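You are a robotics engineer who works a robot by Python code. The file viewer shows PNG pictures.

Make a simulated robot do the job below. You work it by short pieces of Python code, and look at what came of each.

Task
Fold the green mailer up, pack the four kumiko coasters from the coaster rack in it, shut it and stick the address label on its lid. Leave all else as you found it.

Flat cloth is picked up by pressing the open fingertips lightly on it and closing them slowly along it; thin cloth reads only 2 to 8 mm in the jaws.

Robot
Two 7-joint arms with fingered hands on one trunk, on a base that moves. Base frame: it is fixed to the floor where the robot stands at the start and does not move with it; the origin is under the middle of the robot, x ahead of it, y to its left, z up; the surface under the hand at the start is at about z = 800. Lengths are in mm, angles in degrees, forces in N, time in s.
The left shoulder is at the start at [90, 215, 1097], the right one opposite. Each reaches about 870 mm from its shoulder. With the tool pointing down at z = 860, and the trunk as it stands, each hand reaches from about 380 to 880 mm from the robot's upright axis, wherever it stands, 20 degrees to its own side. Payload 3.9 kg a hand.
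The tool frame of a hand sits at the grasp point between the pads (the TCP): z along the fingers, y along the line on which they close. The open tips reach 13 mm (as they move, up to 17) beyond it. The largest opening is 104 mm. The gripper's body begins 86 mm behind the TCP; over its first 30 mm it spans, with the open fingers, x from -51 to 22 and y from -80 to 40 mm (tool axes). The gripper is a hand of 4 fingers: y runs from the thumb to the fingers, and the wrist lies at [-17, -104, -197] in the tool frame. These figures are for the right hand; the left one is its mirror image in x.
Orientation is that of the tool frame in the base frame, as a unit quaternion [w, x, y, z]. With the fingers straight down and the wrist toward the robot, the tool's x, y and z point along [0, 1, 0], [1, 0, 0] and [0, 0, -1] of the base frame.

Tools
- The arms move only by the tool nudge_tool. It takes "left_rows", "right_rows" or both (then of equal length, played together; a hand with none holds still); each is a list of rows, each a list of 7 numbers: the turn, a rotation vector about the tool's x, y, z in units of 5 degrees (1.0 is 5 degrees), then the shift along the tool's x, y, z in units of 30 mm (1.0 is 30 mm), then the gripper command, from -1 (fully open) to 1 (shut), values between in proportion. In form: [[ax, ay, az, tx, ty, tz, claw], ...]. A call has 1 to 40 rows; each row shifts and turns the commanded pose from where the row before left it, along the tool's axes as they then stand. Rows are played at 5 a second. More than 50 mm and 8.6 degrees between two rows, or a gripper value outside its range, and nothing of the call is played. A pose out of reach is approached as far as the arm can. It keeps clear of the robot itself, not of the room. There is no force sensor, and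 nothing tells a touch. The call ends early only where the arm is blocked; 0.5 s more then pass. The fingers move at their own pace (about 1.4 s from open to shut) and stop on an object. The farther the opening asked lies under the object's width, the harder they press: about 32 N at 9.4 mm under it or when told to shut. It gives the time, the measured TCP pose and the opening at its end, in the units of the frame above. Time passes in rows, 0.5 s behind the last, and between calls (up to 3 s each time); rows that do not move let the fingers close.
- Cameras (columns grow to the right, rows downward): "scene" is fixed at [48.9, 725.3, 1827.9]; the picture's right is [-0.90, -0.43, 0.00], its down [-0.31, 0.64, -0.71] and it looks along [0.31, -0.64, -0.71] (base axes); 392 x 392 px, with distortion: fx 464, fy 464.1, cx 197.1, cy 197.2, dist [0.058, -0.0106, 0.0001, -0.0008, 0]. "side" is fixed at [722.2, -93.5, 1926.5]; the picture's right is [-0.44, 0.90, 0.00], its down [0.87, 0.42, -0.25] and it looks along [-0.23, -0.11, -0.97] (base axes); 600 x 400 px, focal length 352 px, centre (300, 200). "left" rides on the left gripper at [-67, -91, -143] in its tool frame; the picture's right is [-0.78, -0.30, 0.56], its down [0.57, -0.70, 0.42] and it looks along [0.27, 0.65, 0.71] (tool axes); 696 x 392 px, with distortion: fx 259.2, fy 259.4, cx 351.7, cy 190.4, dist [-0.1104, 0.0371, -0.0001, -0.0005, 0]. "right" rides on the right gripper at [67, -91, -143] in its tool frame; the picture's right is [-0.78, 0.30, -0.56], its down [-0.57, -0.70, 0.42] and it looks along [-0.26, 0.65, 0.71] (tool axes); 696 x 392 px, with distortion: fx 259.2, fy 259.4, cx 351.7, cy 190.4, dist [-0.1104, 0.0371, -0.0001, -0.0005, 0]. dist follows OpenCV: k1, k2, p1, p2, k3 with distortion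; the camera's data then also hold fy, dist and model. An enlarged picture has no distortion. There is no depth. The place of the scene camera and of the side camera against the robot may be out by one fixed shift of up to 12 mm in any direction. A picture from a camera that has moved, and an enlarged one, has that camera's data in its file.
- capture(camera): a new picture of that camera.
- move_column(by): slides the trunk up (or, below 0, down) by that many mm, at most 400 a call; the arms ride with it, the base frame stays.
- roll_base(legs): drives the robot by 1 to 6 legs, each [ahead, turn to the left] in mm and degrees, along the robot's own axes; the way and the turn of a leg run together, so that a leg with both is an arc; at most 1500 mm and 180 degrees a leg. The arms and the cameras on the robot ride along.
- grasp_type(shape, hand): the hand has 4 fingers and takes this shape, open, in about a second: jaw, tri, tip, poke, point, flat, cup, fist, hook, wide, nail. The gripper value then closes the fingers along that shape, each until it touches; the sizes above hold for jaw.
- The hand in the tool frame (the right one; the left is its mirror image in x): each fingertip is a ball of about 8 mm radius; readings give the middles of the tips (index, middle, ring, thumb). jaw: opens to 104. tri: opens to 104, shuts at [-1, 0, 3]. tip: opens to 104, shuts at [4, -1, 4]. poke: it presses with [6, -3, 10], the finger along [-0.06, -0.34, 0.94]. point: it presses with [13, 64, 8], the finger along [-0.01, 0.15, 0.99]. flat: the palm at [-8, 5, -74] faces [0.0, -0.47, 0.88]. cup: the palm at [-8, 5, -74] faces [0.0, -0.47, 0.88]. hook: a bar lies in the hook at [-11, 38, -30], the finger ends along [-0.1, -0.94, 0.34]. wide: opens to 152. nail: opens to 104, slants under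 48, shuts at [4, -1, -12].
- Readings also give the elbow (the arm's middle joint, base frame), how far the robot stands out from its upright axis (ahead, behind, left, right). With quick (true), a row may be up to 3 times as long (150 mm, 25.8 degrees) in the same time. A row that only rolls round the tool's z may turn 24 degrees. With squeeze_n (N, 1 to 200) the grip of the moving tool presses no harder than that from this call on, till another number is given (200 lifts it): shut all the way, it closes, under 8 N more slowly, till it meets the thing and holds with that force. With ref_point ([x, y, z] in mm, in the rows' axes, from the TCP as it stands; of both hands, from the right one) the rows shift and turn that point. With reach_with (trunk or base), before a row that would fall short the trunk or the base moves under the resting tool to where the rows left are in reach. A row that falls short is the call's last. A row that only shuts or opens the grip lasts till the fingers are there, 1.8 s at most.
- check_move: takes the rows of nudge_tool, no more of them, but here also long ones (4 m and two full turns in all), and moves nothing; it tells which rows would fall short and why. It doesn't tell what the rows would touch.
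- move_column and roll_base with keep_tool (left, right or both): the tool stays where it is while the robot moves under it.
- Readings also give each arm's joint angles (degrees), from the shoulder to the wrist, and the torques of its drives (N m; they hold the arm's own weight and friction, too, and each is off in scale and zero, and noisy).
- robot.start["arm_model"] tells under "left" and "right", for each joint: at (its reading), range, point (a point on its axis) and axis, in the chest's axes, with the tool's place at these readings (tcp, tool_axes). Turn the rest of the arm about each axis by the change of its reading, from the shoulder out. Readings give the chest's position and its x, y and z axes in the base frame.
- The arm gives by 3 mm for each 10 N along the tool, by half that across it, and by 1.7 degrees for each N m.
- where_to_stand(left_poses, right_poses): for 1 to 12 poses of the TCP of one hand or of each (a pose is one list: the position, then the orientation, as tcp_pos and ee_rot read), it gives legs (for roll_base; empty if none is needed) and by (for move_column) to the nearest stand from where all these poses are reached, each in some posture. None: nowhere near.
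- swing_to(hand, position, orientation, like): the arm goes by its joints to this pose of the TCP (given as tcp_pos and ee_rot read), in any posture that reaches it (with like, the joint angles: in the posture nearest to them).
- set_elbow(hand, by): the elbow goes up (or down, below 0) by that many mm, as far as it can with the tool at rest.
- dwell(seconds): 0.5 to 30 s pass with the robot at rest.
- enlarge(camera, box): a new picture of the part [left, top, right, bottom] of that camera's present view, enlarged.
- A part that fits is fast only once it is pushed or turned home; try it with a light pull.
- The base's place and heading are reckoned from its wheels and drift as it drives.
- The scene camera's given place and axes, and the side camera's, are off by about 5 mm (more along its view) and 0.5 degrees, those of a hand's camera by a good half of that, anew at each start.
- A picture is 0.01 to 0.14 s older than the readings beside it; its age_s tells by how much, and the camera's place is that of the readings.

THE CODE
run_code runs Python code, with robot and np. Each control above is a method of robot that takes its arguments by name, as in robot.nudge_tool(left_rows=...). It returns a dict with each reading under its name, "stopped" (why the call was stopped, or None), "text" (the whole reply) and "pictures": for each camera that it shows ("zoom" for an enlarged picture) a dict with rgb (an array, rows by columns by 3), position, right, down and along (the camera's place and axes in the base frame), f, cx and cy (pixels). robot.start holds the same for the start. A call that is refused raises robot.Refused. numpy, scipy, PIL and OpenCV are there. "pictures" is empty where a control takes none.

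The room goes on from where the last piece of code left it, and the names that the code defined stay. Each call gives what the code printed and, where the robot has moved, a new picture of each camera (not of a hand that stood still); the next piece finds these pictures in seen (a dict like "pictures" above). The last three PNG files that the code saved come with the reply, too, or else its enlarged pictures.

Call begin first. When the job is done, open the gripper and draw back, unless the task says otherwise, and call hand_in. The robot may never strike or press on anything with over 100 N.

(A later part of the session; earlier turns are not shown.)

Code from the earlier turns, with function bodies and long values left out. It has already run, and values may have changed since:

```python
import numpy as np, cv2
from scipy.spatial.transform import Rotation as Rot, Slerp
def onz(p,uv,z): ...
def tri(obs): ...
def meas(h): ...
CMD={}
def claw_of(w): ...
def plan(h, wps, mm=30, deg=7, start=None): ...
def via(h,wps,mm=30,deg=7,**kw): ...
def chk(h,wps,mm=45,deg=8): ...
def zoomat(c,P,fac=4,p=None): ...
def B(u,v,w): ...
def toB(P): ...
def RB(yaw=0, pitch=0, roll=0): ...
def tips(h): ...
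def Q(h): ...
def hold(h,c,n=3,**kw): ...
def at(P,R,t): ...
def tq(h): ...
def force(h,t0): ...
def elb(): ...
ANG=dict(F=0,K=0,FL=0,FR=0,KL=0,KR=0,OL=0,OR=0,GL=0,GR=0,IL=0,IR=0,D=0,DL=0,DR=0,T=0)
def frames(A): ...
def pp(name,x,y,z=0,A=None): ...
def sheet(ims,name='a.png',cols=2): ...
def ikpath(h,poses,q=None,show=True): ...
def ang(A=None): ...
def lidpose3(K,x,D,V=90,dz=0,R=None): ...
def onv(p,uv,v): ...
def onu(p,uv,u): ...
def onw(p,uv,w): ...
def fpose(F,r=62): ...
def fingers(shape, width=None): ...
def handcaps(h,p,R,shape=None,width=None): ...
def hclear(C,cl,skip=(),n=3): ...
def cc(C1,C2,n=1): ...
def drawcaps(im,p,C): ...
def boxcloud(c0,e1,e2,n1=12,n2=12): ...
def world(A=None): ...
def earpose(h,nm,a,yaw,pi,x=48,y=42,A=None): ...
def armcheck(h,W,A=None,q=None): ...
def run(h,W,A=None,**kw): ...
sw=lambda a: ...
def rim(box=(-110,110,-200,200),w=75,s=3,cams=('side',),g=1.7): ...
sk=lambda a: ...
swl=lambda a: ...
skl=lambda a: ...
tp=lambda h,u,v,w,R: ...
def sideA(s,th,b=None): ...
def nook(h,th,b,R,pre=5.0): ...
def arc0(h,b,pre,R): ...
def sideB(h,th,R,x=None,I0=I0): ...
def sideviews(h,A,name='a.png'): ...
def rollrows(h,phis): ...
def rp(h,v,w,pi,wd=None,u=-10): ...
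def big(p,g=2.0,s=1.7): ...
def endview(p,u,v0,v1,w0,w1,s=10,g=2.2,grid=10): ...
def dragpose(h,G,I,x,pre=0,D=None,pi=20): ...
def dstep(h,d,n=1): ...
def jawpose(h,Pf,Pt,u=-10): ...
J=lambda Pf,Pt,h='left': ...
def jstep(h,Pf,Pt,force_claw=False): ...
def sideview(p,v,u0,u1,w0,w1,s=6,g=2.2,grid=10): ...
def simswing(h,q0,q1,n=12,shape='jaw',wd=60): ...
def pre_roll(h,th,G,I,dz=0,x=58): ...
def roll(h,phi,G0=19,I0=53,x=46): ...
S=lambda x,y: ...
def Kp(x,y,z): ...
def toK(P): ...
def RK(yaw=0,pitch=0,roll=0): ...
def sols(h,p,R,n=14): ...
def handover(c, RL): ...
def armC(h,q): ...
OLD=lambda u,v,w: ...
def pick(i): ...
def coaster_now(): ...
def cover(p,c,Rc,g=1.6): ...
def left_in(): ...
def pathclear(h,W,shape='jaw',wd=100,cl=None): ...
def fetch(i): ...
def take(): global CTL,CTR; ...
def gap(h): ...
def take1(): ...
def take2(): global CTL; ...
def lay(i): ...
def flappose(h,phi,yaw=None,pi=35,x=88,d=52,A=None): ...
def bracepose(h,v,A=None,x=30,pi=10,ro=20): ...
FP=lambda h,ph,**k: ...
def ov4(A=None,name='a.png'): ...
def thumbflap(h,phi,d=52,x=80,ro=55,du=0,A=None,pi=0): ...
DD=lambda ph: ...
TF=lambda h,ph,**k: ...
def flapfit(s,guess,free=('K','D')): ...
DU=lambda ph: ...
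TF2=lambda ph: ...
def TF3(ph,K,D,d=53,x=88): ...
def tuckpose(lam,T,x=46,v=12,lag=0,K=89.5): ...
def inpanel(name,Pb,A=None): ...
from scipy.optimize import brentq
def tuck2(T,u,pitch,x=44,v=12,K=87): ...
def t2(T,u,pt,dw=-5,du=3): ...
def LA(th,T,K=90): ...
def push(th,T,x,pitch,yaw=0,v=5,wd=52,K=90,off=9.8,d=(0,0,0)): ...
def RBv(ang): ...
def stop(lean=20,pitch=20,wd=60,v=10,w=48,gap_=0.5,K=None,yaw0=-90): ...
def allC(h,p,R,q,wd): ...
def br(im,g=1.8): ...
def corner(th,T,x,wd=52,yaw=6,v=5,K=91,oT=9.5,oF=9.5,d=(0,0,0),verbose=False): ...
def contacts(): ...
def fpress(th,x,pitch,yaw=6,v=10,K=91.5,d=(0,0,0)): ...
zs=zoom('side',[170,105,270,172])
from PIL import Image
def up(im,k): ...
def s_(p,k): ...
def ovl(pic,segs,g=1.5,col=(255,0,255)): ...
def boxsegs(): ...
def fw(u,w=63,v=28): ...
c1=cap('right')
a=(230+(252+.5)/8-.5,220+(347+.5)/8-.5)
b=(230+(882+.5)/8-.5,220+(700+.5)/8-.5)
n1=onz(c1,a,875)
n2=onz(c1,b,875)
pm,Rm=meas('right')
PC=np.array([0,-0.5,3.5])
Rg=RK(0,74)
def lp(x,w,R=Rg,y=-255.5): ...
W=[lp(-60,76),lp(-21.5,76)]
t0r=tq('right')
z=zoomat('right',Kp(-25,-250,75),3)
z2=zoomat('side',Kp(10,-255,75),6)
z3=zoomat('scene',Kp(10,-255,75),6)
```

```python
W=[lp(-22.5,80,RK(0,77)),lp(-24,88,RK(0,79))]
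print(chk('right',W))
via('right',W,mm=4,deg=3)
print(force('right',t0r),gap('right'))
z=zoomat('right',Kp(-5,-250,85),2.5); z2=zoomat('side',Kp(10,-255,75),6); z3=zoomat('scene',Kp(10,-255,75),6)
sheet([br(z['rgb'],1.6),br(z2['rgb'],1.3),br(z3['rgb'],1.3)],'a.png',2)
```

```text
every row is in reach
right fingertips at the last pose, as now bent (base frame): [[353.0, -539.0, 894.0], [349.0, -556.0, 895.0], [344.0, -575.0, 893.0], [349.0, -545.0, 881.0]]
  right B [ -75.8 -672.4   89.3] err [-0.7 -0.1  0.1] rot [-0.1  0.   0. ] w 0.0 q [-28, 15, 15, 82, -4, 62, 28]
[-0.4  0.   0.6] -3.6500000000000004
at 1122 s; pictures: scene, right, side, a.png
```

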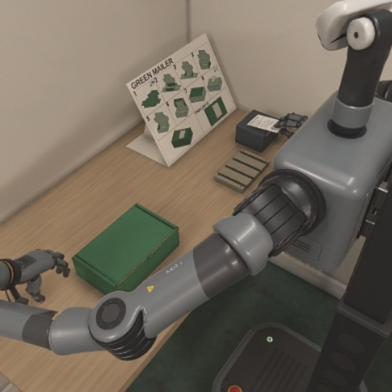

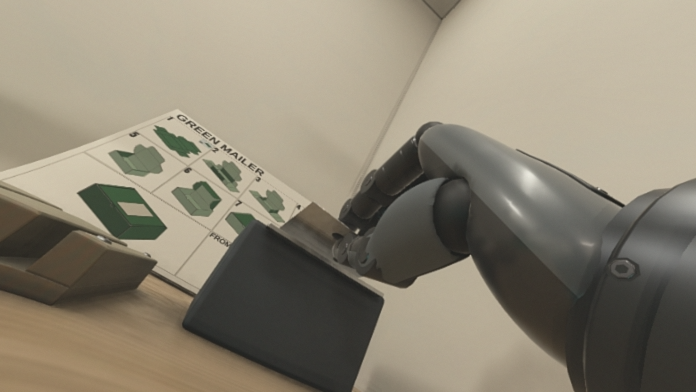

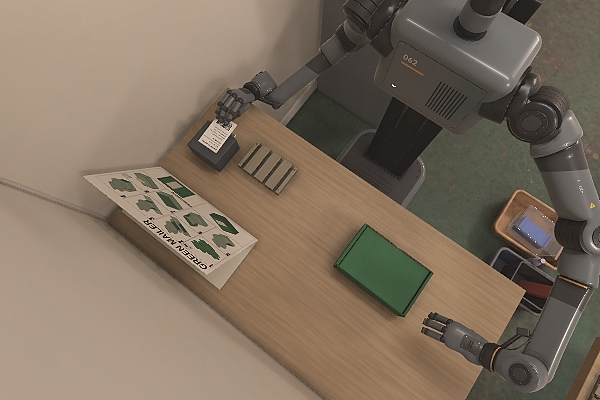

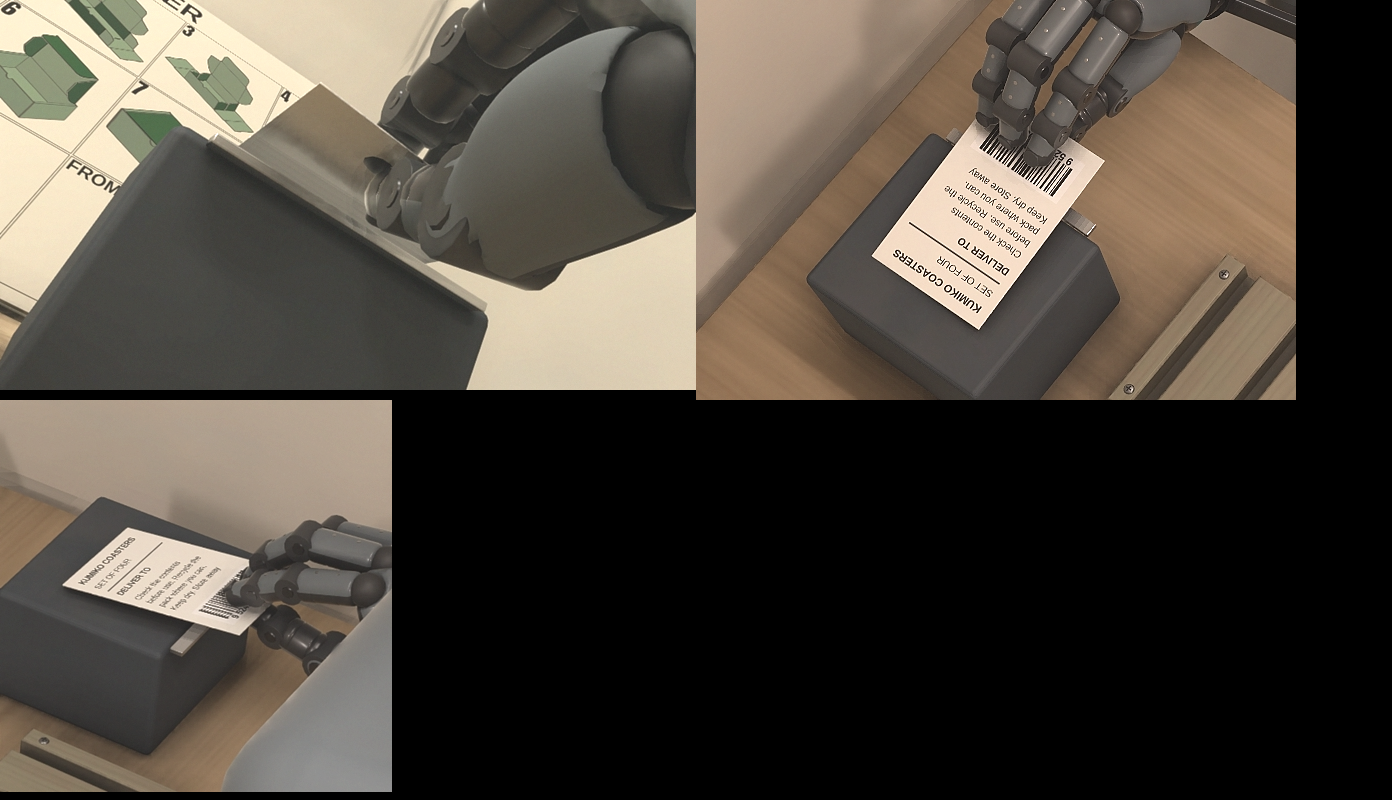

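```python
W=[lp(-26,110,RK(0,79)),lp(-35,160,RK(0,78),y=-240)]
print(chk('right',W))
via('right',W,mm=10,deg=3)
z=zoomat('right',Kp(15,-240,150),2.2); z2=zoomat('side',Kp(10,-240,150),6); z3=zoomat('scene',Kp(10,-240,150),6)
Image.fromarray(up(br(z2['rgb'],1.3),2)).save('a.png'); Image.fromarray(up(br(z3['rgb'],1.3),2)).save('b.png'); Image.fromarray(up(br(z['rgb'],1.5),2)).save('c.png')
print(gap('right'))
```

```text
every row is in reach
right fingertips at the last pose, as now bent (base frame): [[345.0, -521.0, 966.0], [341.0, -539.0, 966.0], [334.0, -557.0, 965.0], [340.0, -528.0, 954.0]]
  right B [ -88.2 -656.8  161.4] err [-1.8  0.3  0.2] rot [-0.1 -0.  -0.2] w 0.0 q [-37, 13, 16, 101, -6, 51, 32]
-4.350000000000001
at 1125 s; pictures: scene, right, side, a.png, b.png, c.png
```

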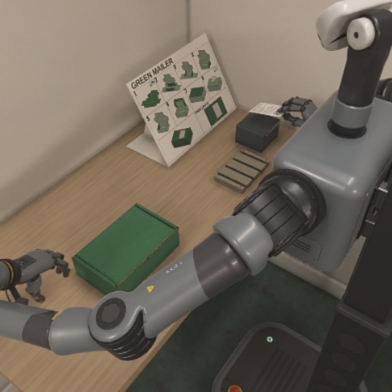

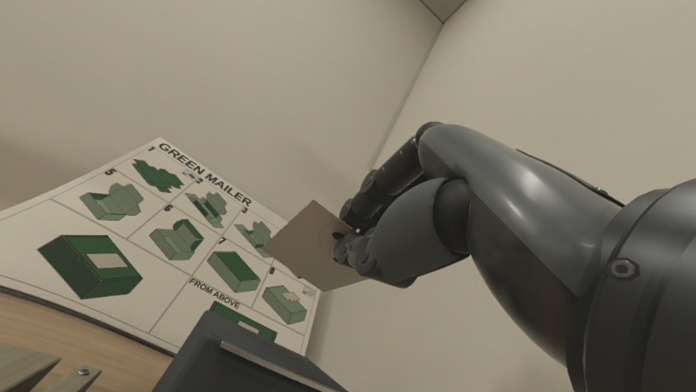

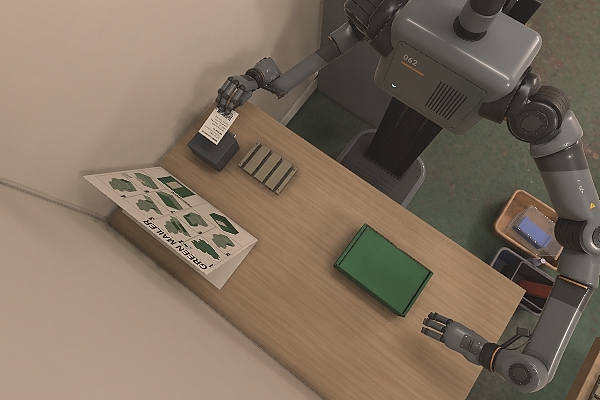

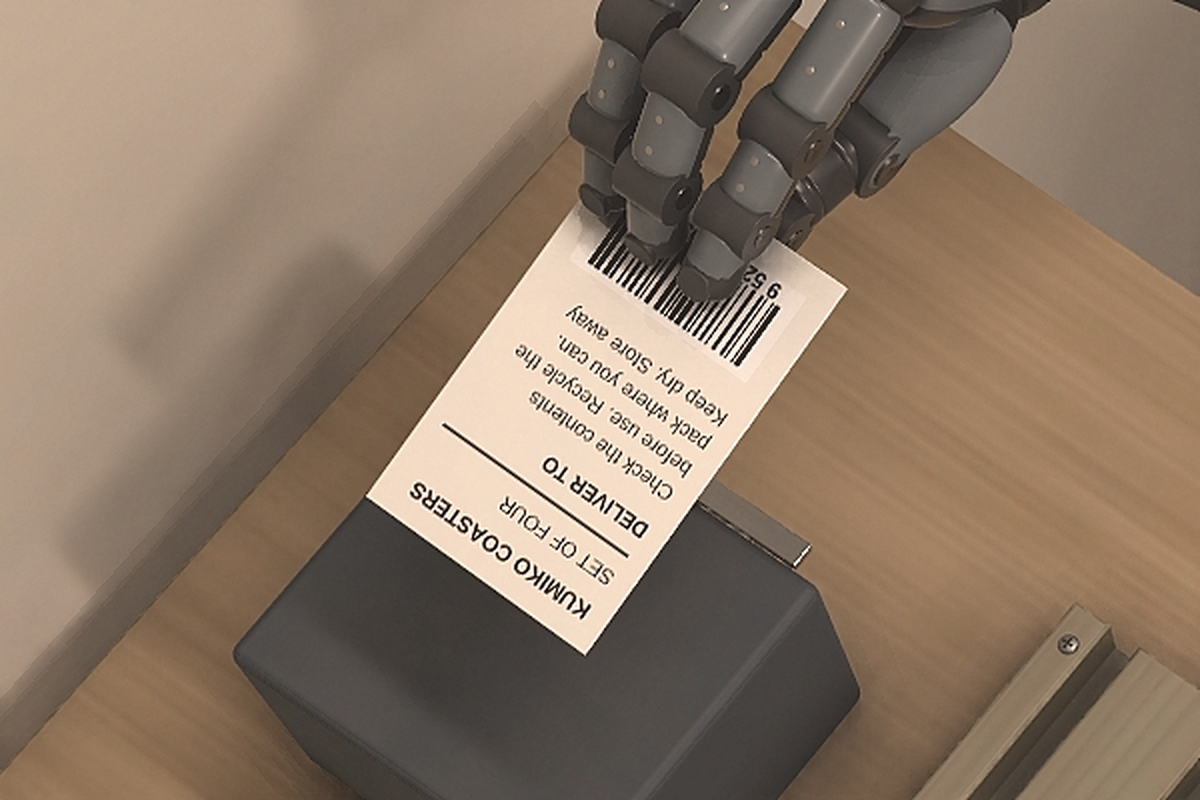

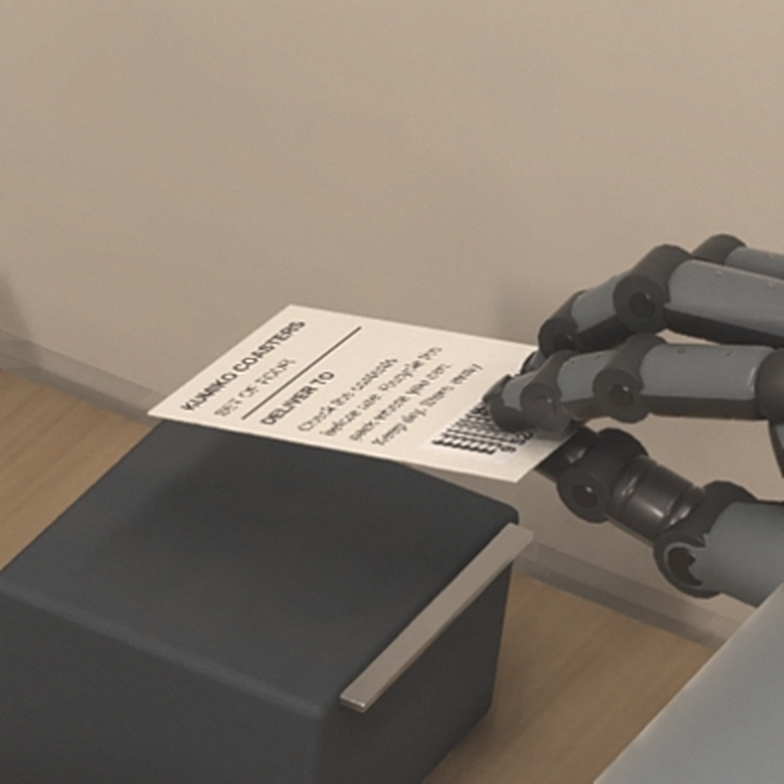

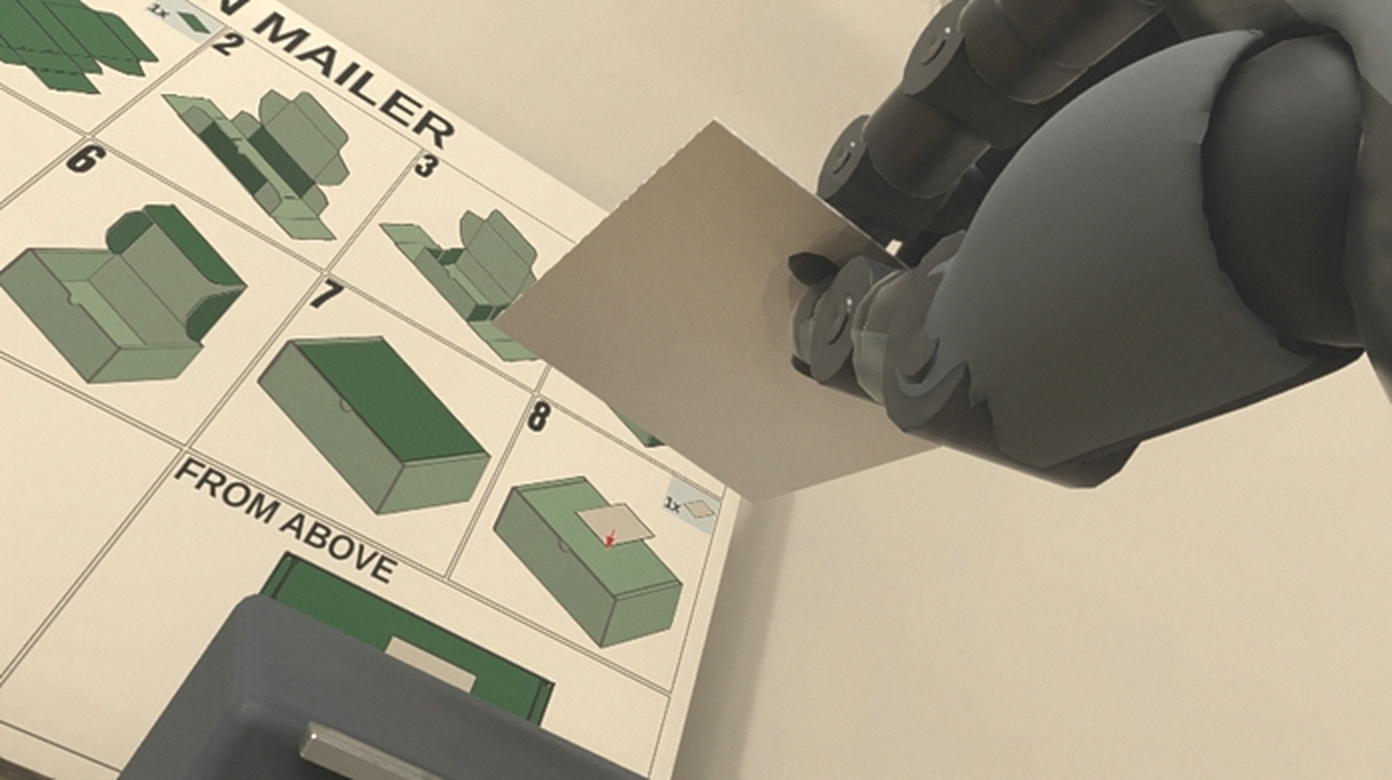

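```python
obs={'nl':[(847,289),(516,483),(715,118)],'fl':[(586,656),(147,414),(491,321)],'fr':[(366,495),(289,304),(752,502)]}
pm,Rm=meas('right'); LT={}
for k,o in obs.items():
    Pw,e=tri([(c,s_(p_,2)) for c,p_ in zip((z2,z3,z),o)]); LT[k]=(Pw-pm)@Rm; print(k,toK(Pw).round(1),LT[k].round(1),np.round(e,1))
def labelframe(LT):
    ex=LT['fl']-LT['nl']; L=np.linalg.norm(ex); ex/=L; ey=LT['fl']-LT['fr']; Wd=np.linalg.norm(ey); ey-=ex*(ex@ey); ey/=np.linalg.norm(ey)
    return (LT['nl']+LT['fr'])/2,np.c_[ex,ey,np.cross(ex,ey)],L,Wd
cL,RL,L_,W_=labelframe(LT); print(cL.round(1),RL.round(3),L_,W_)
tt=(tips('right')-pm)@Rm; print(tt.round(1)); print(((tt-cL)@RL).round(1))
```

```text
nl [ -47.1 -201.   166.5] [38.7  3.5 -8. ] [1.2 0.6 1.8]
fl [  64.3 -202.   142.9] [ 38.1   3.6 105.9] [1.8 0.4 2.1]
fr [  62.5 -277.9  137.8] [-37.9  -1.8 105.4] [1.1 0.6 1.6]
[ 0.4  0.8 48.7] [[-0.   1.  -0.1]
 [ 0.   0.1  1. ]
 [ 1.   0.  -0. ]] 113.92813704758895 76.14868926418087
[[  7.1   6.2   4. ]
 [-11.3   5.5   3.3]
 [-30.6   3.8  -0.3]
 [ -0.2  -5.8   1.4]]
[[-44.7   6.8   4.9]
 [-45.3 -11.6   5.5]
 [-48.8 -31.    5.2]
 [-47.3  -1.3  -6.5]]
at 1125 s; pictures: none, as the robot has not moved
```

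```python
MB=np.c_[B(1,0,0)-B(0,0,0),B(0,1,0)-B(0,0,0),[0,0,1.]]
def labpose(uf,v,wf,alpha,yaw=0,roll=0):
    a=np.radians(alpha); Rl=np.c_[[np.cos(a),0,-np.sin(a)],[0,1,0],[np.sin(a),0,np.cos(a)]]
    Rl=Rot.from_euler('z',yaw,degrees=True).as_matrix()@Rl@Rot.from_euler('x',roll,degrees=True).as_matrix()
    R=MB@Rl@RL.T
    return at(B(uf,v,wf),R,cL+RL[:,0]*57),R
cl=world(ANG)
for al in (14,16,18,20):
    p,R=labpose(57,-20.5,80,al); print(al,toB(p).round(1),hclear(handcaps('right',p,R,'jaw',0),cl,n=3),hclear(handcaps('right',p,R,'jaw',8),cl,n=1))
W=[(lp(-15,190,RK(5,75),y=-80)),labpose(90,-250,165,16,10),labpose(75,-110,150,18,5),labpose(57,-20.5,115,18)]
print(chk('right',W+[labpose(57,-20.5,80,18)]))
qq=ikpath('right',[w[:2] for w in plan('right',W+[labpose(57,-20.5,80,18)],70,15)])
print(pathclear('right',W,'jaw',0,cl))
for p,R,_ in plan('right',W,70,15):
    far=toB(p+R@(cL+RL[:,0]*57)); print(far.round(), round(np.min(np.linalg.norm(cl['board']-far,axis=1))),end=' | ')
```

```text
14 [-45.7 -21.2 104.8] [(-9, 'I0', 'T'), (-9, 'M0', 'T'), (-9, 'R0', 'T')] [(-9, 'R0', 'T')]
16 [-44.8 -21.2 108.4] [(-12, 'R0', 'T'), (-10, 'M0', 'T'), (-9, 'I0', 'F')] [(-12, 'R0', 'T')]
18 [-43.7 -21.2 111.9] [(-9, 'I0', 'T'), (-9, 'R0', 'F'), (-8, 'I2', 'B')] [(-9, 'M0', 'T')]
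20 [-42.6 -21.2 115.4] [(-12, 'R0', 'T'), (-10, 'I0', 'F'), (-10, 'M0', 'T')] [(-11, 'R0', 'T')]
every row is in reach
right fingertips at the last pose, as now bent (base frame): [[516.0, 93.0, 916.0], [512.0, 75.0, 917.0], [505.0, 57.0, 917.0], [509.0, 86.0, 905.0]]
   [ -81. -604.  171.] q [-40.   8.  13. 108. -12.  47.  33.] e 0.0 m 26 wr [-295. -632.  114.] el [-577. -454.  207.]
   [ -75. -550.  181.] q [-43.   5.   7. 115. -16.  43.  30.] e 0.0 m 23 wr [-289. -585.  127.] el [-589. -434.  213.]
   [ -70. -497.  191.] q [-46.   4.  -1. 121. -16.  38.  25.] e 0.0 m 20 wr [-284. -538.  141.] el [-601. -424.  222.]
   [ -55. -440.  192.] q [-46.   5. -10. 124. -13.  34.  15.] e 0.0 m 20 wr [-268. -486.  143.] el [-599. -422.  221.]
   [ -40. -383.  192.] q [-44.   5. -20. 125.  -8.  29.   2.] e 0.0 m 19 wr [-252. -434.  145.] el [-591. -421.  215.]
   [ -25. -326.  193.] q [-40.   5. -28. 125.  -1.  25. -12.] e 0.0 m 19 wr [-236. -383.  147.] el [-577. -417.  204.]
   [ -10. -268.  193.] q [-36.   3. -34. 123.   7.  21. -27.] e 0.0 m 21 wr [-220. -331.  149.] el [-557. -406.  192.]
   [ -15. -219.  190.] q [-35.   1. -42. 123.  22.  22. -48.] e 0.0 m 21 wr [-227. -275.  147.] el [-553. -393.  191.]
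   [ -20. -169.  186.] q [-30.   1. -48. 121.  42.  26. -71.] e 0.0 m 23 wr [-234. -220.  146.] el [-534. -398.  181.]
   [ -25. -119.  182.] q [-20.   4. -56. 117.  62.  39. -89.] e 0.0 m 27 wr [-241. -164.  145.] el [-487. -415.  163.]
   [-35. -70. 164.] q [ -8.   3. -64. 106.  69.  55. -94.] e 0.0 m 26 wr [-252. -105.  127.] el [-430. -408.  153.]
   [-44. -21. 147.] q [  1.  -4. -70.  93.  72.  68. -94.] e 0.0 m 19 wr [-262.  -46.  110.] el [-390. -372.  156.]
   [-44. -21. 112.] q [  3.  -4. -72.  86.  72.  71. -88.] e 0.0 m 19 wr [-262.  -46.   75.] el [-380. -368.  157.]
[(-13, 'T1', 'T'), (-12, 'T0', 'OR')]
[  22. -598.  148.] 190 | [  27. -542.  157.] 190 | [  32. -486.  165.] 190 | [  46. -427.  165.] 177 | [  61. -368.  165.] 164 | [  75. -309.  165.] 159 | [  90. -250.  165.] 176 | [  85. -203.  160.] 209 | [  80. -157.  155.] 247 | [  75. -110.  150.] 288 | [ 66. -65. 132.] 327 | [ 57. -21. 115.] 368 |
at 1125 s; pictures: scene, side
```

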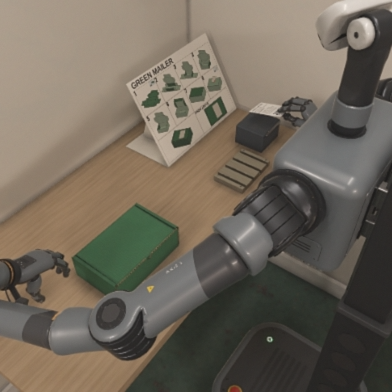

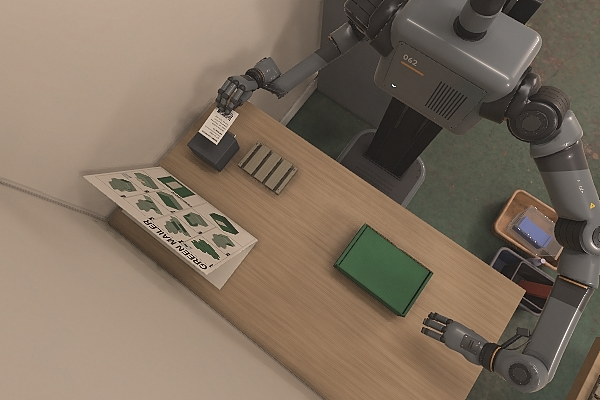

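```python
p,R=labpose(57,-20.5,80,18)
print((MB.T@R).round(2))
for wd in (0,1,8):
    C=handcaps('right',p,R,'jaw',wd); print(wd,{k:(v[0].round().tolist(),v[1].round().tolist(),v[2]) for k,v in C.items() if k in('I0','T0','T1','T2','fl')})
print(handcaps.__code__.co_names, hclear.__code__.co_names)
print({k:(v.min(0).round().tolist(),v.max(0).round().tolist()) for k,v in cl.items() if k in 'DTFKB'})
```

```text
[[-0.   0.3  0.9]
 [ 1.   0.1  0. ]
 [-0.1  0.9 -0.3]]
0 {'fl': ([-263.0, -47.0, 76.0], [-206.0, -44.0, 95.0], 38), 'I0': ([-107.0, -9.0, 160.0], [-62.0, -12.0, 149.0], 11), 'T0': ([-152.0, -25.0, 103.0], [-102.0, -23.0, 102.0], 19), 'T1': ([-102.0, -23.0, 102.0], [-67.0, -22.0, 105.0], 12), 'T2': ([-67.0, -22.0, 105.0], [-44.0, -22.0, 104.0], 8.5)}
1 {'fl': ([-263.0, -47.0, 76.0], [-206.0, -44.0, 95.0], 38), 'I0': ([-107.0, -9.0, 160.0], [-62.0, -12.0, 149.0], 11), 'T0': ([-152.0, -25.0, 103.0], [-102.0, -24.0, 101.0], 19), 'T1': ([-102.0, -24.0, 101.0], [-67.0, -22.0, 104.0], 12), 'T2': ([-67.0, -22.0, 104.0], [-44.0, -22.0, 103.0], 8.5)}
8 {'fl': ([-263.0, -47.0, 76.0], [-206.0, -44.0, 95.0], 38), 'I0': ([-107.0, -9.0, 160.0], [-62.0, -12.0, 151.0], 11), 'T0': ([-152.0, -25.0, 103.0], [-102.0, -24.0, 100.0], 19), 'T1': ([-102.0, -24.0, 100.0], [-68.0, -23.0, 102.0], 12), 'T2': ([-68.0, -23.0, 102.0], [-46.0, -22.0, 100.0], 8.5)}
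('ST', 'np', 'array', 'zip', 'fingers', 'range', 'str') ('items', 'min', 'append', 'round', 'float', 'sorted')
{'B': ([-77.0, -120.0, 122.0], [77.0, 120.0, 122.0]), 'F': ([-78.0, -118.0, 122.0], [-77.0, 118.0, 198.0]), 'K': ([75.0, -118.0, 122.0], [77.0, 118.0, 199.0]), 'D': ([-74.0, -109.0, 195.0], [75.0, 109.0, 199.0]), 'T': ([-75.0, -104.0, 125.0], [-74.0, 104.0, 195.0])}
at 1125 s; pictures: none, as the robot has not moved
```

```python
def names(f):
    o=set(f.__code__.co_names)
    for c in f.__code__.co_consts:
        if hasattr(c,'co_names'): o|=set(c.co_names)
    return o
mine={'HW','HD','H','L1','L2','dst','ev','eu','up','br','a','b','z','obs','tt','MB','RL','LT','LB','PC','S2','FP_','L_','W_','cL','n1','n2','c1','c2','Rg','Rf','Rs','Rt','ps','CR','WR','WL','P1','P2','PP','TP','K0','YW','sd','zs','zc','zb','pts','THw','THc','IXc','MDc','W2','W3','W4','Wn','Wp','Wd','A45','dd','d','n','q','r','P','A','C','W','R','p','t','e'}
import types
for k,f in list(globals().items()):
    if isinstance(f,types.FunctionType) and f.__code__.co_filename=='<string>':
        s=names(f)&mine
        if s: print(k,s)
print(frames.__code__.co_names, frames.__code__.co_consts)
```

```text
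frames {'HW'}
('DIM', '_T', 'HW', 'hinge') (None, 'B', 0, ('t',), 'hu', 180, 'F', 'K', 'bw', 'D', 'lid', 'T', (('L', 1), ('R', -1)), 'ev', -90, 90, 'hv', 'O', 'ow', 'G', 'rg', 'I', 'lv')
at 1125 s; pictures: none, as the robot has not moved
```

```python
HW=1.5
print(pp('F',0,0,-1.5),pp('OL',78,0,-1.5),pp('D',0,0,-1.5),pp('D',149,0,-1.5))
cl=world(ANG)
for al in (14,16,18,20):
    p,R=labpose(57,-20.5,80,al); print(al,toB(p).round(1),hclear(handcaps('right',p,R,'jaw',0),cl,n=3),hclear(handcaps('right',p,R,'jaw',8),cl,n=1))
W=[(lp(-15,190,RK(5,75),y=-80)),labpose(90,-250,165,16,10),labpose(75,-110,150,18,5),labpose(57,-20.5,115,18)]
print(pathclear('right',W,'jaw',1,cl))
t=chk('right',W); print(t)
if t.startswith('every'):
    via('right',W,mm=25,deg=5); elb(); print(gap('right'))
    z=zoomat('right',B(0,-20,110),2); z2=zoomat('side',B(0,0,90),4.5); z3=zoomat('scene',B(0,0,90),4); z4=zoomat('left',B(10,-20,100),2.5)
    sheet([br(z2['rgb'],1.3),br(z3['rgb'],1.3),br(z['rgb'],1.5),br(z4['rgb'],1.5)],'a.png',2)
```

```text
[-78.3   0.    1.5] [  0.  121.7  79.5] [74.7  0.  80. ] [-74.2   0.   76.1]
14 [-45.7 -21.2 104.8] [(3, 'T1', 'F'), (8, 'T0', 'F'), (11, 'T2', 'F')] [(1, 'T1', 'F')]
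16 [-44.8 -21.2 108.4] [(8, 'T1', 'F'), (10, 'T0', 'F'), (15, 'T2', 'D')] [(5, 'T1', 'F')]
18 [-43.7 -21.2 111.9] [(13, 'T0', 'F'), (13, 'T1', 'F'), (19, 'T2', 'D')] [(10, 'T1', 'F')]
20 [-42.6 -21.2 115.4] [(17, 'T0', 'F'), (17, 'T1', 'F'), (22, 'T2', 'D')] [(15, 'T1', 'F')]
[(43, 'T0', 'F'), (48, 'T0', 'F')]
every row is in reach
right fingertips at the last pose, as now bent (base frame): [[516.0, 93.0, 951.0], [512.0, 75.0, 952.0], [505.0, 57.0, 953.0], [509.0, 86.0, 940.0]]
  right B [-41.7 -21.6 145.1] err [ 2.1 -0.3 -1.8] rot [0.2 0.1 0.1] w 0.0 q [3, -3, -71, 93, 74, 69, -94]
  elbows [-293.  277.  346.] [-381. -378.  157.]
-4.85
at 1133 s; pictures: scene, right, side, a.png
```

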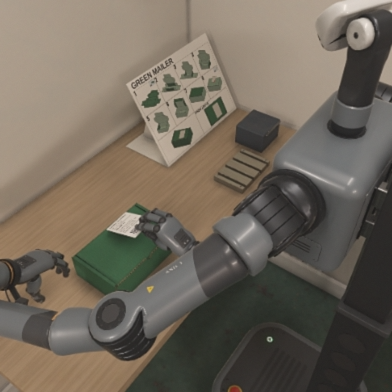

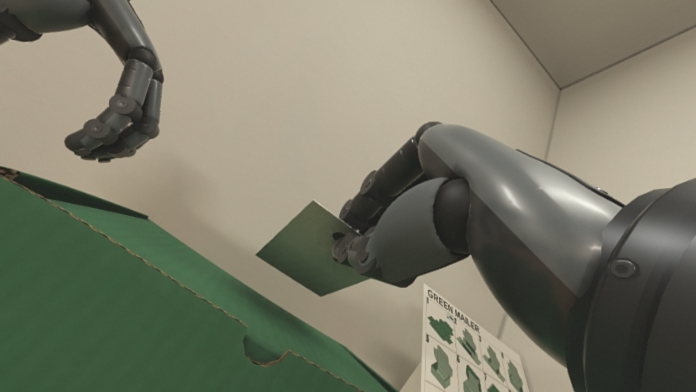

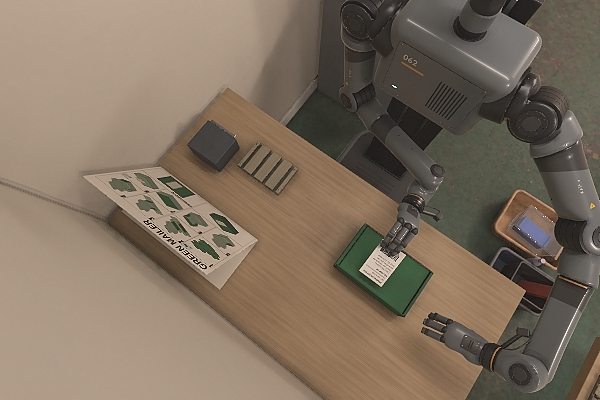

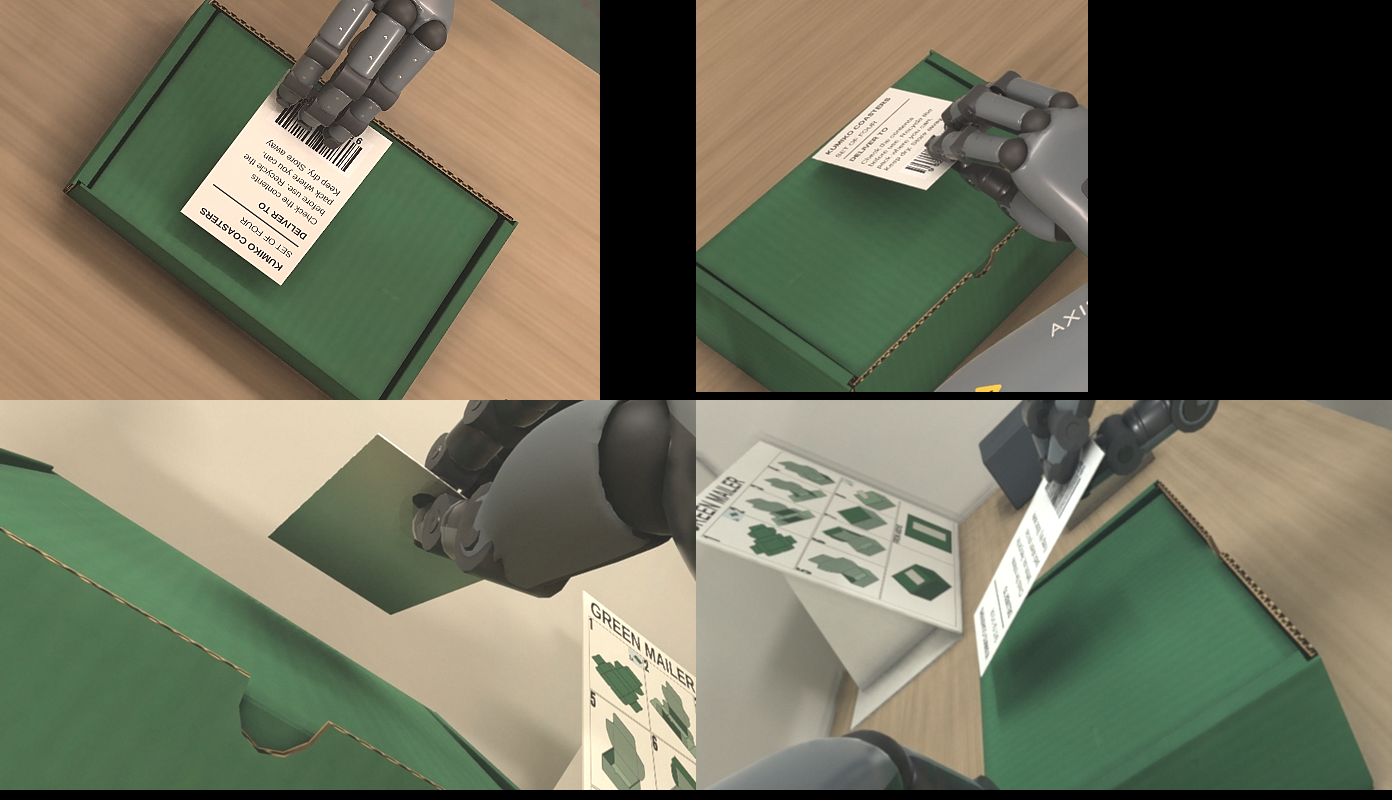

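```python
ob={'nl':[(392,140),(231,190),(378,33),(409,51)],'fl':[(282,285),(115,158),(268,137),(288,279)],'fr':[(181,211),(195,87),(390,214),(279,211)]}
pm,Rm=meas('right'); LT={}
for k,o in ob.items():
    Pw,e=tri(list(zip((z2,z3,z,z4),o))); LT[k]=(Pw-pm)@Rm; print(k,toB(Pw).round(1),LT[k].round(1),np.round(e,1), toB(tri(list(zip((z2,z3),o)))[0]).round(1))
cL,RL,L_,W_=labelframe(LT); print(cL.round(1),RL.round(3),L_,W_)
zs_=zoomat('side',B(0,0,70),3.9); zc_=zoomat('scene',B(0,0,70),3.3)
Image.fromarray(up(ovl(zs_,boxsegs()),2)).save('a.png'); Image.fromarray(up(ovl(zc_,boxsegs()),2.5)).save('b.png')
```

```text
nl [-53.6  16.  148.7] [ 37.6   2.4 -12.2] [0.9 0.8 0.7 0.2] [-53.5  15.9 147.7]
fl [ 52.2  17.1 105.7] [ 38.3  -5.4 101.8] [1.4 0.3 2.2 2. ] [ 52.6  17.7 106.3]
fr [ 52.6 -58.9 109. ] [-37.8  -7.5 100.5] [2.2 0.6 0.3 1.5] [ 53.6 -58.8 108.2]
[-0.1 -2.6 44.2] [[ 0.   1.  -0. ]
 [-0.1  0.   1. ]
 [ 1.  -0.   0.1]] 114.25804220857172 76.10379127818901
at 1133 s; pictures: a.png, b.png
```

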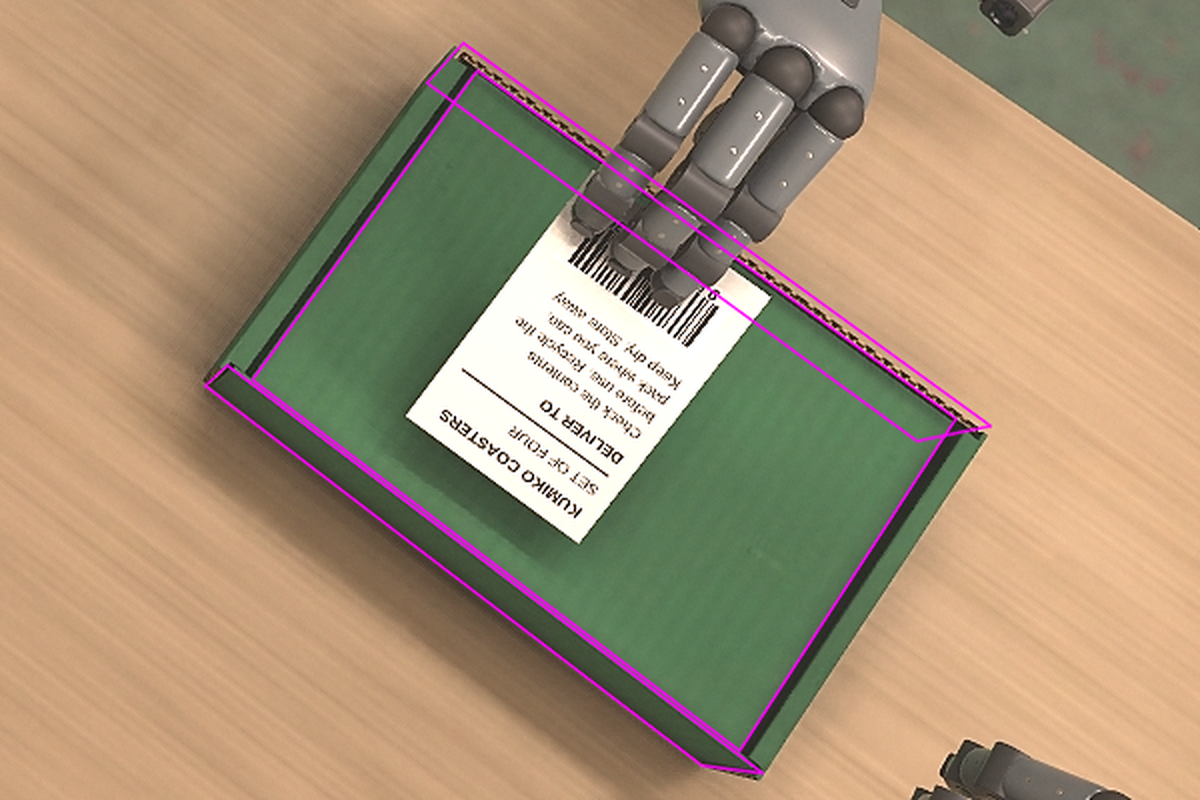

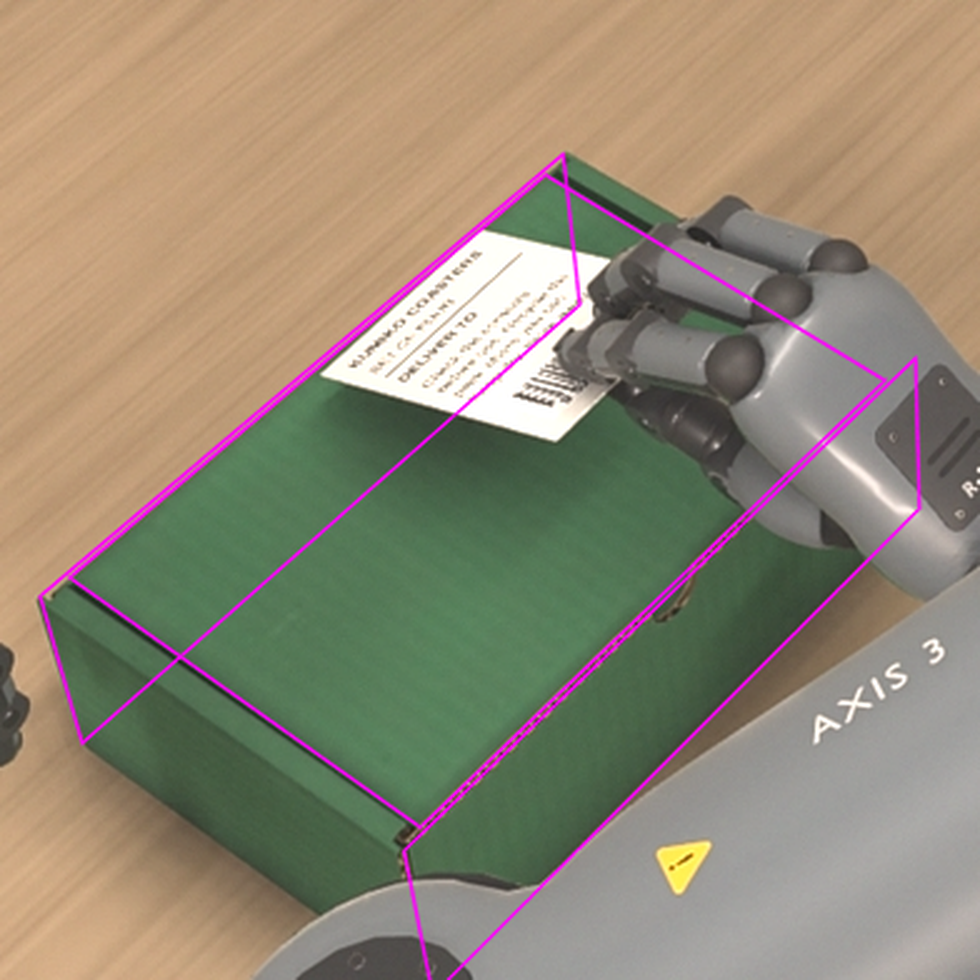

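```python
p,R=labpose(57.5,-20.5,86,17); 
print(hclear(handcaps('right',p-np.array([0,0,6]),R,'jaw',1),cl,n=2),hclear(handcaps('right',p-np.array([0,0,6]),R,'jaw',8),cl,n=2))
t=chk('right',[(p,R),(p-np.array([0,0,15]),R)]); print(t)
t0r=tq('right')
via('right',[(p,R)],mm=8,deg=2); print(force('right',t0r)); elb()
def labviews():
    z=zoomat('right',B(-20,-20,90),2); z2=zoomat('side',B(20,-20,85),6); z3=zoomat('scene',B(10,-20,90),6); z4=zoomat('left',B(10,-20,90),3)
    return z2,z3,z,z4
def labcorners():
    pm,Rm=meas('right'); return [toB(pm+Rm@(cL+RL[:,0]*57*a+RL[:,1]*38*b)) for a,b in [(-1,1),(1,1),(1,-1),(-1,-1),(-1,1)]]
def target(w=79.5): return [np.array([0.5+57*a,-20.5+38*b,w-2+2*a]) for a,b in [(-1,1),(1,1),(1,-1),(-1,-1),(-1,1)]]
V=labviews(); print(np.round(labcorners(),1))
sheet([ovl(v,[target()],g=1.3) for v in V],'a.png',2)
```

```text
[(4, 'T0', 'F'), (5, 'T1', 'F')] [(3, 'T0', 'F'), (3, 'T1', 'F')]
every row is in reach
right fingertips at the last pose, as now bent (base frame): [[520.0, 93.0, 903.0], [516.0, 75.0, 905.0], [509.0, 57.0, 905.0], [515.0, 86.0, 893.0]]
  right B [-37.6 -19.7 115.5] err [1.9 0.5 0.3] rot [-0.2  0.2 -0. ] w 0.0 q [13, -4, -78, 80, 77, 83, -85]
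[-4.9  0.8 -0. ]
  elbows [-293.  277.  346.] [-334. -365.  164.]
[[-49.6  18.  119.6]
 [ 59.3  17.8  85.9]
 [ 59.3 -58.2  86.2]
 [-49.6 -58.  119.8]
 [-49.6  18.  119.6]]
at 1135 s; pictures: scene, right, side, a.png
```

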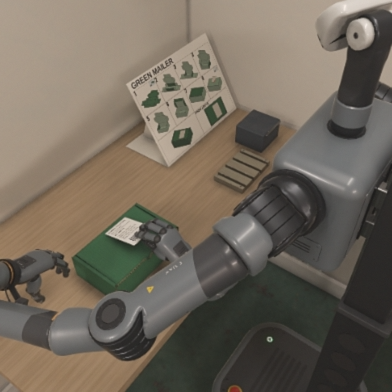

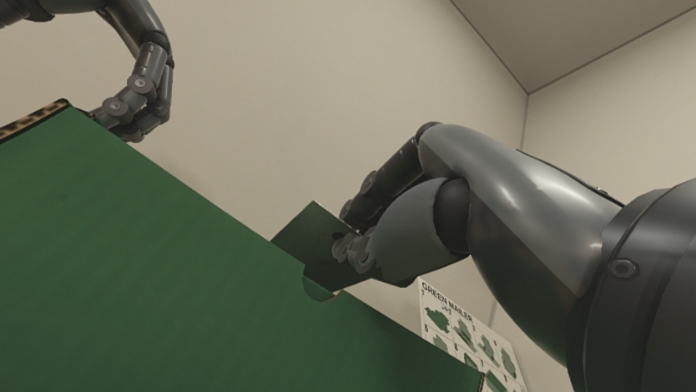

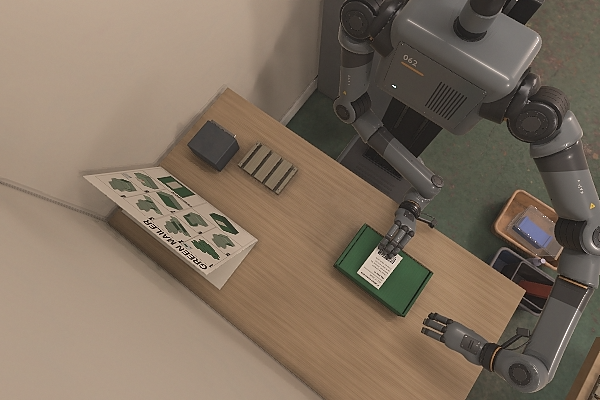

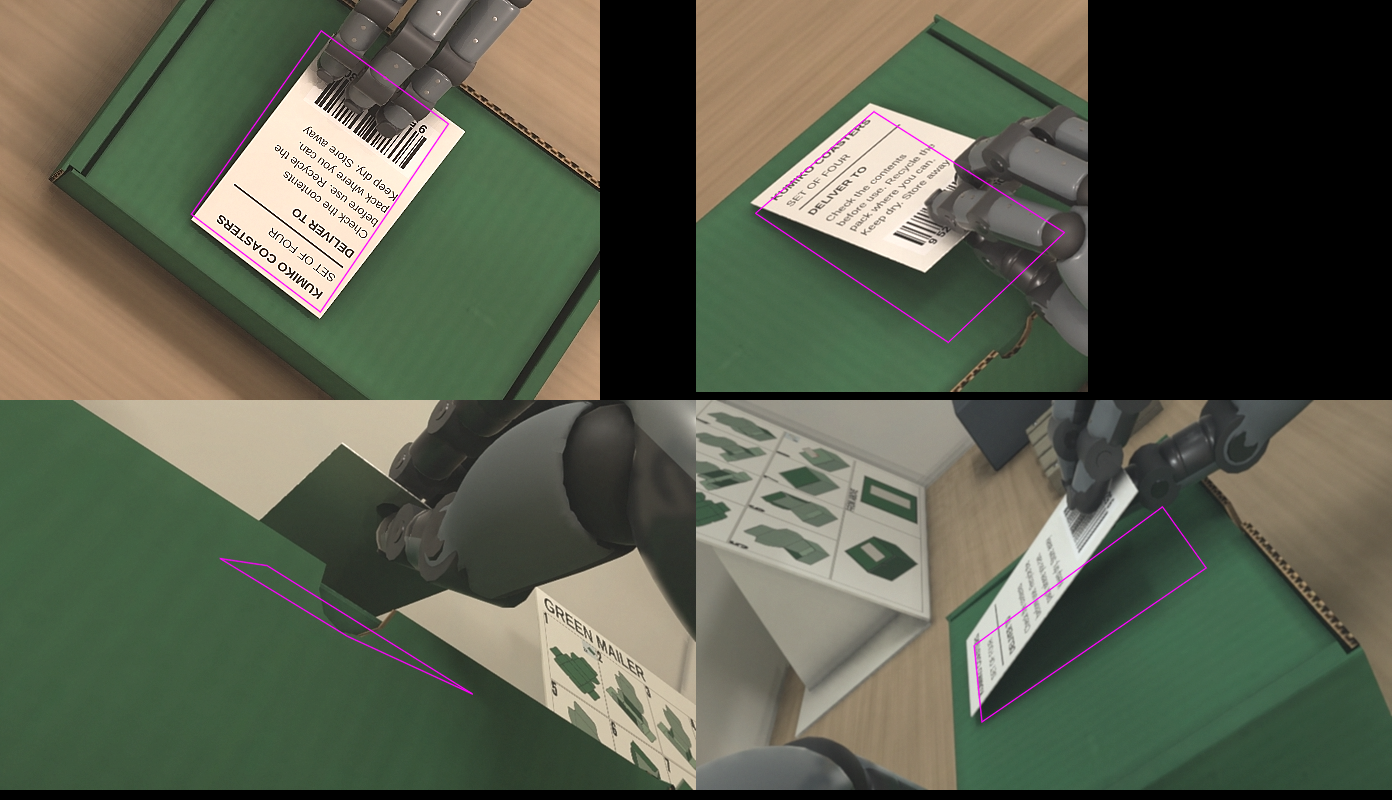

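```python
for k,o in {'fl':[(319,318),(55,204),(277,317)],'fr':[(191,221),(174,103),(270,238)]}.items():
    print(k,toB(tri(list(zip((V[0],V[1],V[3]),o)))[0]).round(1),toB(tri(list(zip((V[0],V[1]),o)))[0]).round(1))
hold('left',claw_of(30),2)
pm,Rm=meas('left'); tl=np.mean([(tips('left')-pm)@Rm],0); print(tl.round(1))
thl=np.array([0,-23.3,2.6]); ixl=np.array([-8.3,23,4.]); mdl=np.array([11.,23,3.8])
yl=brentq(lambda y:(MB.T@RB(y,1.7)@(thl-ixl))[0],-110,-60); Rp=RB(yl,1.7); print(yl,(MB.T@Rp@(thl-ixl)).round(1),(MB.T@Rp@(mdl-ixl)).round(1))
def pin(u,w,v=-20.5): return at(B(u,v,w),Rp,(thl+ixl)/2),Rp
WL=[(B(50,150,140),Rp),pin(54,135,20),pin(52,112)]
print(chk('left',WL+[pin(52,87)])); print(pathclear('left',WL,'jaw',30,cl))
ql=ikpath('left',WL+[pin(52,87)])
pr,Rr=meas('right'); print(cc(allC('left',*pin(52,87),ql,30),allC('right',pr,Rr,Q('right'),1),2))
```

```text
fl [59.8 17.5 83.6] [60.3 17.6 83.3]
fr [ 59.2 -57.8  84.8] [ 60.1 -57.8  83.6]
  left B [ 37.9 212.2  99.1] err [-2.  -1.4 -0.9] rot [-0.3  0.2  0.2] w 29.5 q [27, 66, -35, 55, -57, 82, 73]
[[ -8.9  21.2   5. ]
 [ 10.3  23.3   4.7]
 [ 31.2  23.   -0.3]
 [  0.3 -24.8   3. ]]
-79.84133043144644 [ 0.  47.1  0. ] [19.   3.4  0.2]
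every row is in reach
left fingertips at the last pose, as now bent (base frame): [[596.0, 45.0, 888.0], [616.0, 43.0, 888.0], [636.0, 43.0, 892.0], [606.0, 91.0, 887.0]]
[(24, 'M2', 'D'), (36, 'M2', 'D')]
   [ 50. 150. 140.] q [ 33.  75. -44.  73. -57.  71.  90.] e 0.0 m 44 wr [ 47. 261. 333.] el [-291.  289.  385.]
   [ 58.  21. 138.] q [ 43.  70. -55.  84. -61.  59. 106.] e 0.0 m 56 wr [ 55. 132. 332.] el [-254.  271.  385.]
   [ 56. -20. 115.] q [ 47.  67. -63.  85. -62.  53. 109.] e 0.0 m 59 wr [ 53.  92. 309.] el [-237.  259.  381.]
   [ 56. -20.  90.] q [ 47.  65. -67.  83. -60.  51. 106.] e 0.0 m 61 wr [ 53.  92. 284.] el [-234.  255.  376.]
[(62, 'T0', 'I2'), (66, 'T1', 'I2')]
at 1136 s; pictures: scene, left, side
```

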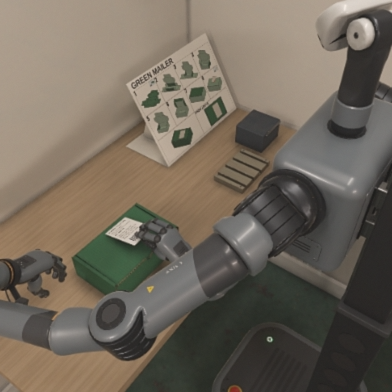

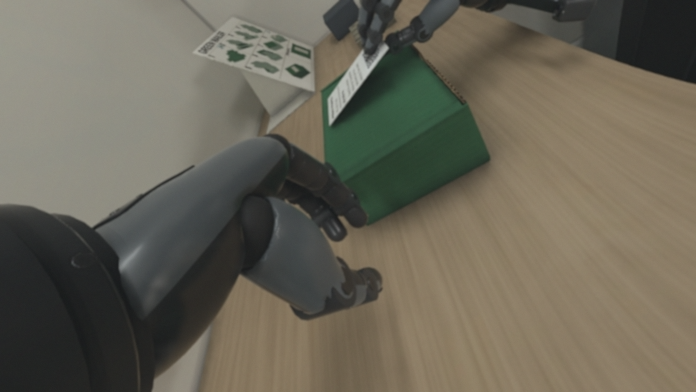

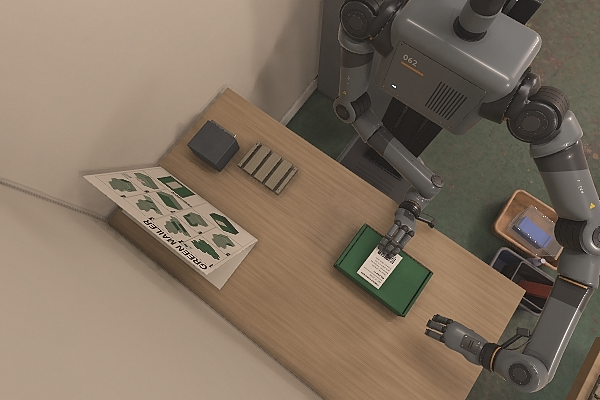

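```python
p,R=CMD['right']
via('right',[(p+MB@np.array([-2.3,-0.3,0]),R)],mm=3)
via('left',WL,mm=25); elb()
p,R=CMD['right']
t0r=tq('right')
via('right',[(p+MB@np.array([0,0,-3.6]),R)],mm=2); print(force('right',t0r))
print(np.array([toB(t) for t in tips('left')]).round(1)); print(np.round(labcorners(),1))
def labviews():
    z=zoomat('right',B(-20,-20,90),2); z2=zoomat('side',B(20,-20,85),6); z3=zoomat('scene',B(10,-20,90),6); z4=zoomat('left',B(25,-20,85),2.2)
    return z2,z3,z,z4
V=labviews()
sheet([ovl(v,[target()],g=1.3) for v in V],'a.png',2)
```

```text
right B [-41.  -21.2 115.9] err [ 0.7 -0.8  0.7] rot [-0.2  0.  -0.2] w 0.0 q [15, -4, -80, 80, 79, 85, -86]
  left B [ 54.7 -21.3 118.1] err [-1.4 -1.5  2.8] rot [-0.1 -0.1 -0.2] w 30.6 q [36, 60, -44, 84, -75, 62, 112]
  elbows [-251.  251.  339.] [-325. -368.  165.]
  right B [-41.7 -20.  111.2] err [ 0.1  0.4 -0.4] rot [-0.2  0.3 -0.1] w 0.0 q [18, -3, -82, 80, 82, 88, -85]
[-0.6  0.5 -0.2]
[[ 49.9 -44.4 112.3]
 [ 69.1 -43.2 112.8]
 [ 89.6 -39.1 117.8]
 [ 51.1   2.5 112.7]]
[[-53.7  17.7 115.2]
 [ 55.2  17.4  81.5]
 [ 55.1 -58.6  81.8]
 [-53.8 -58.3 115.6]
 [-53.7  17.7 115.2]]
at 1141 s; pictures: scene, left, side, a.png
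```

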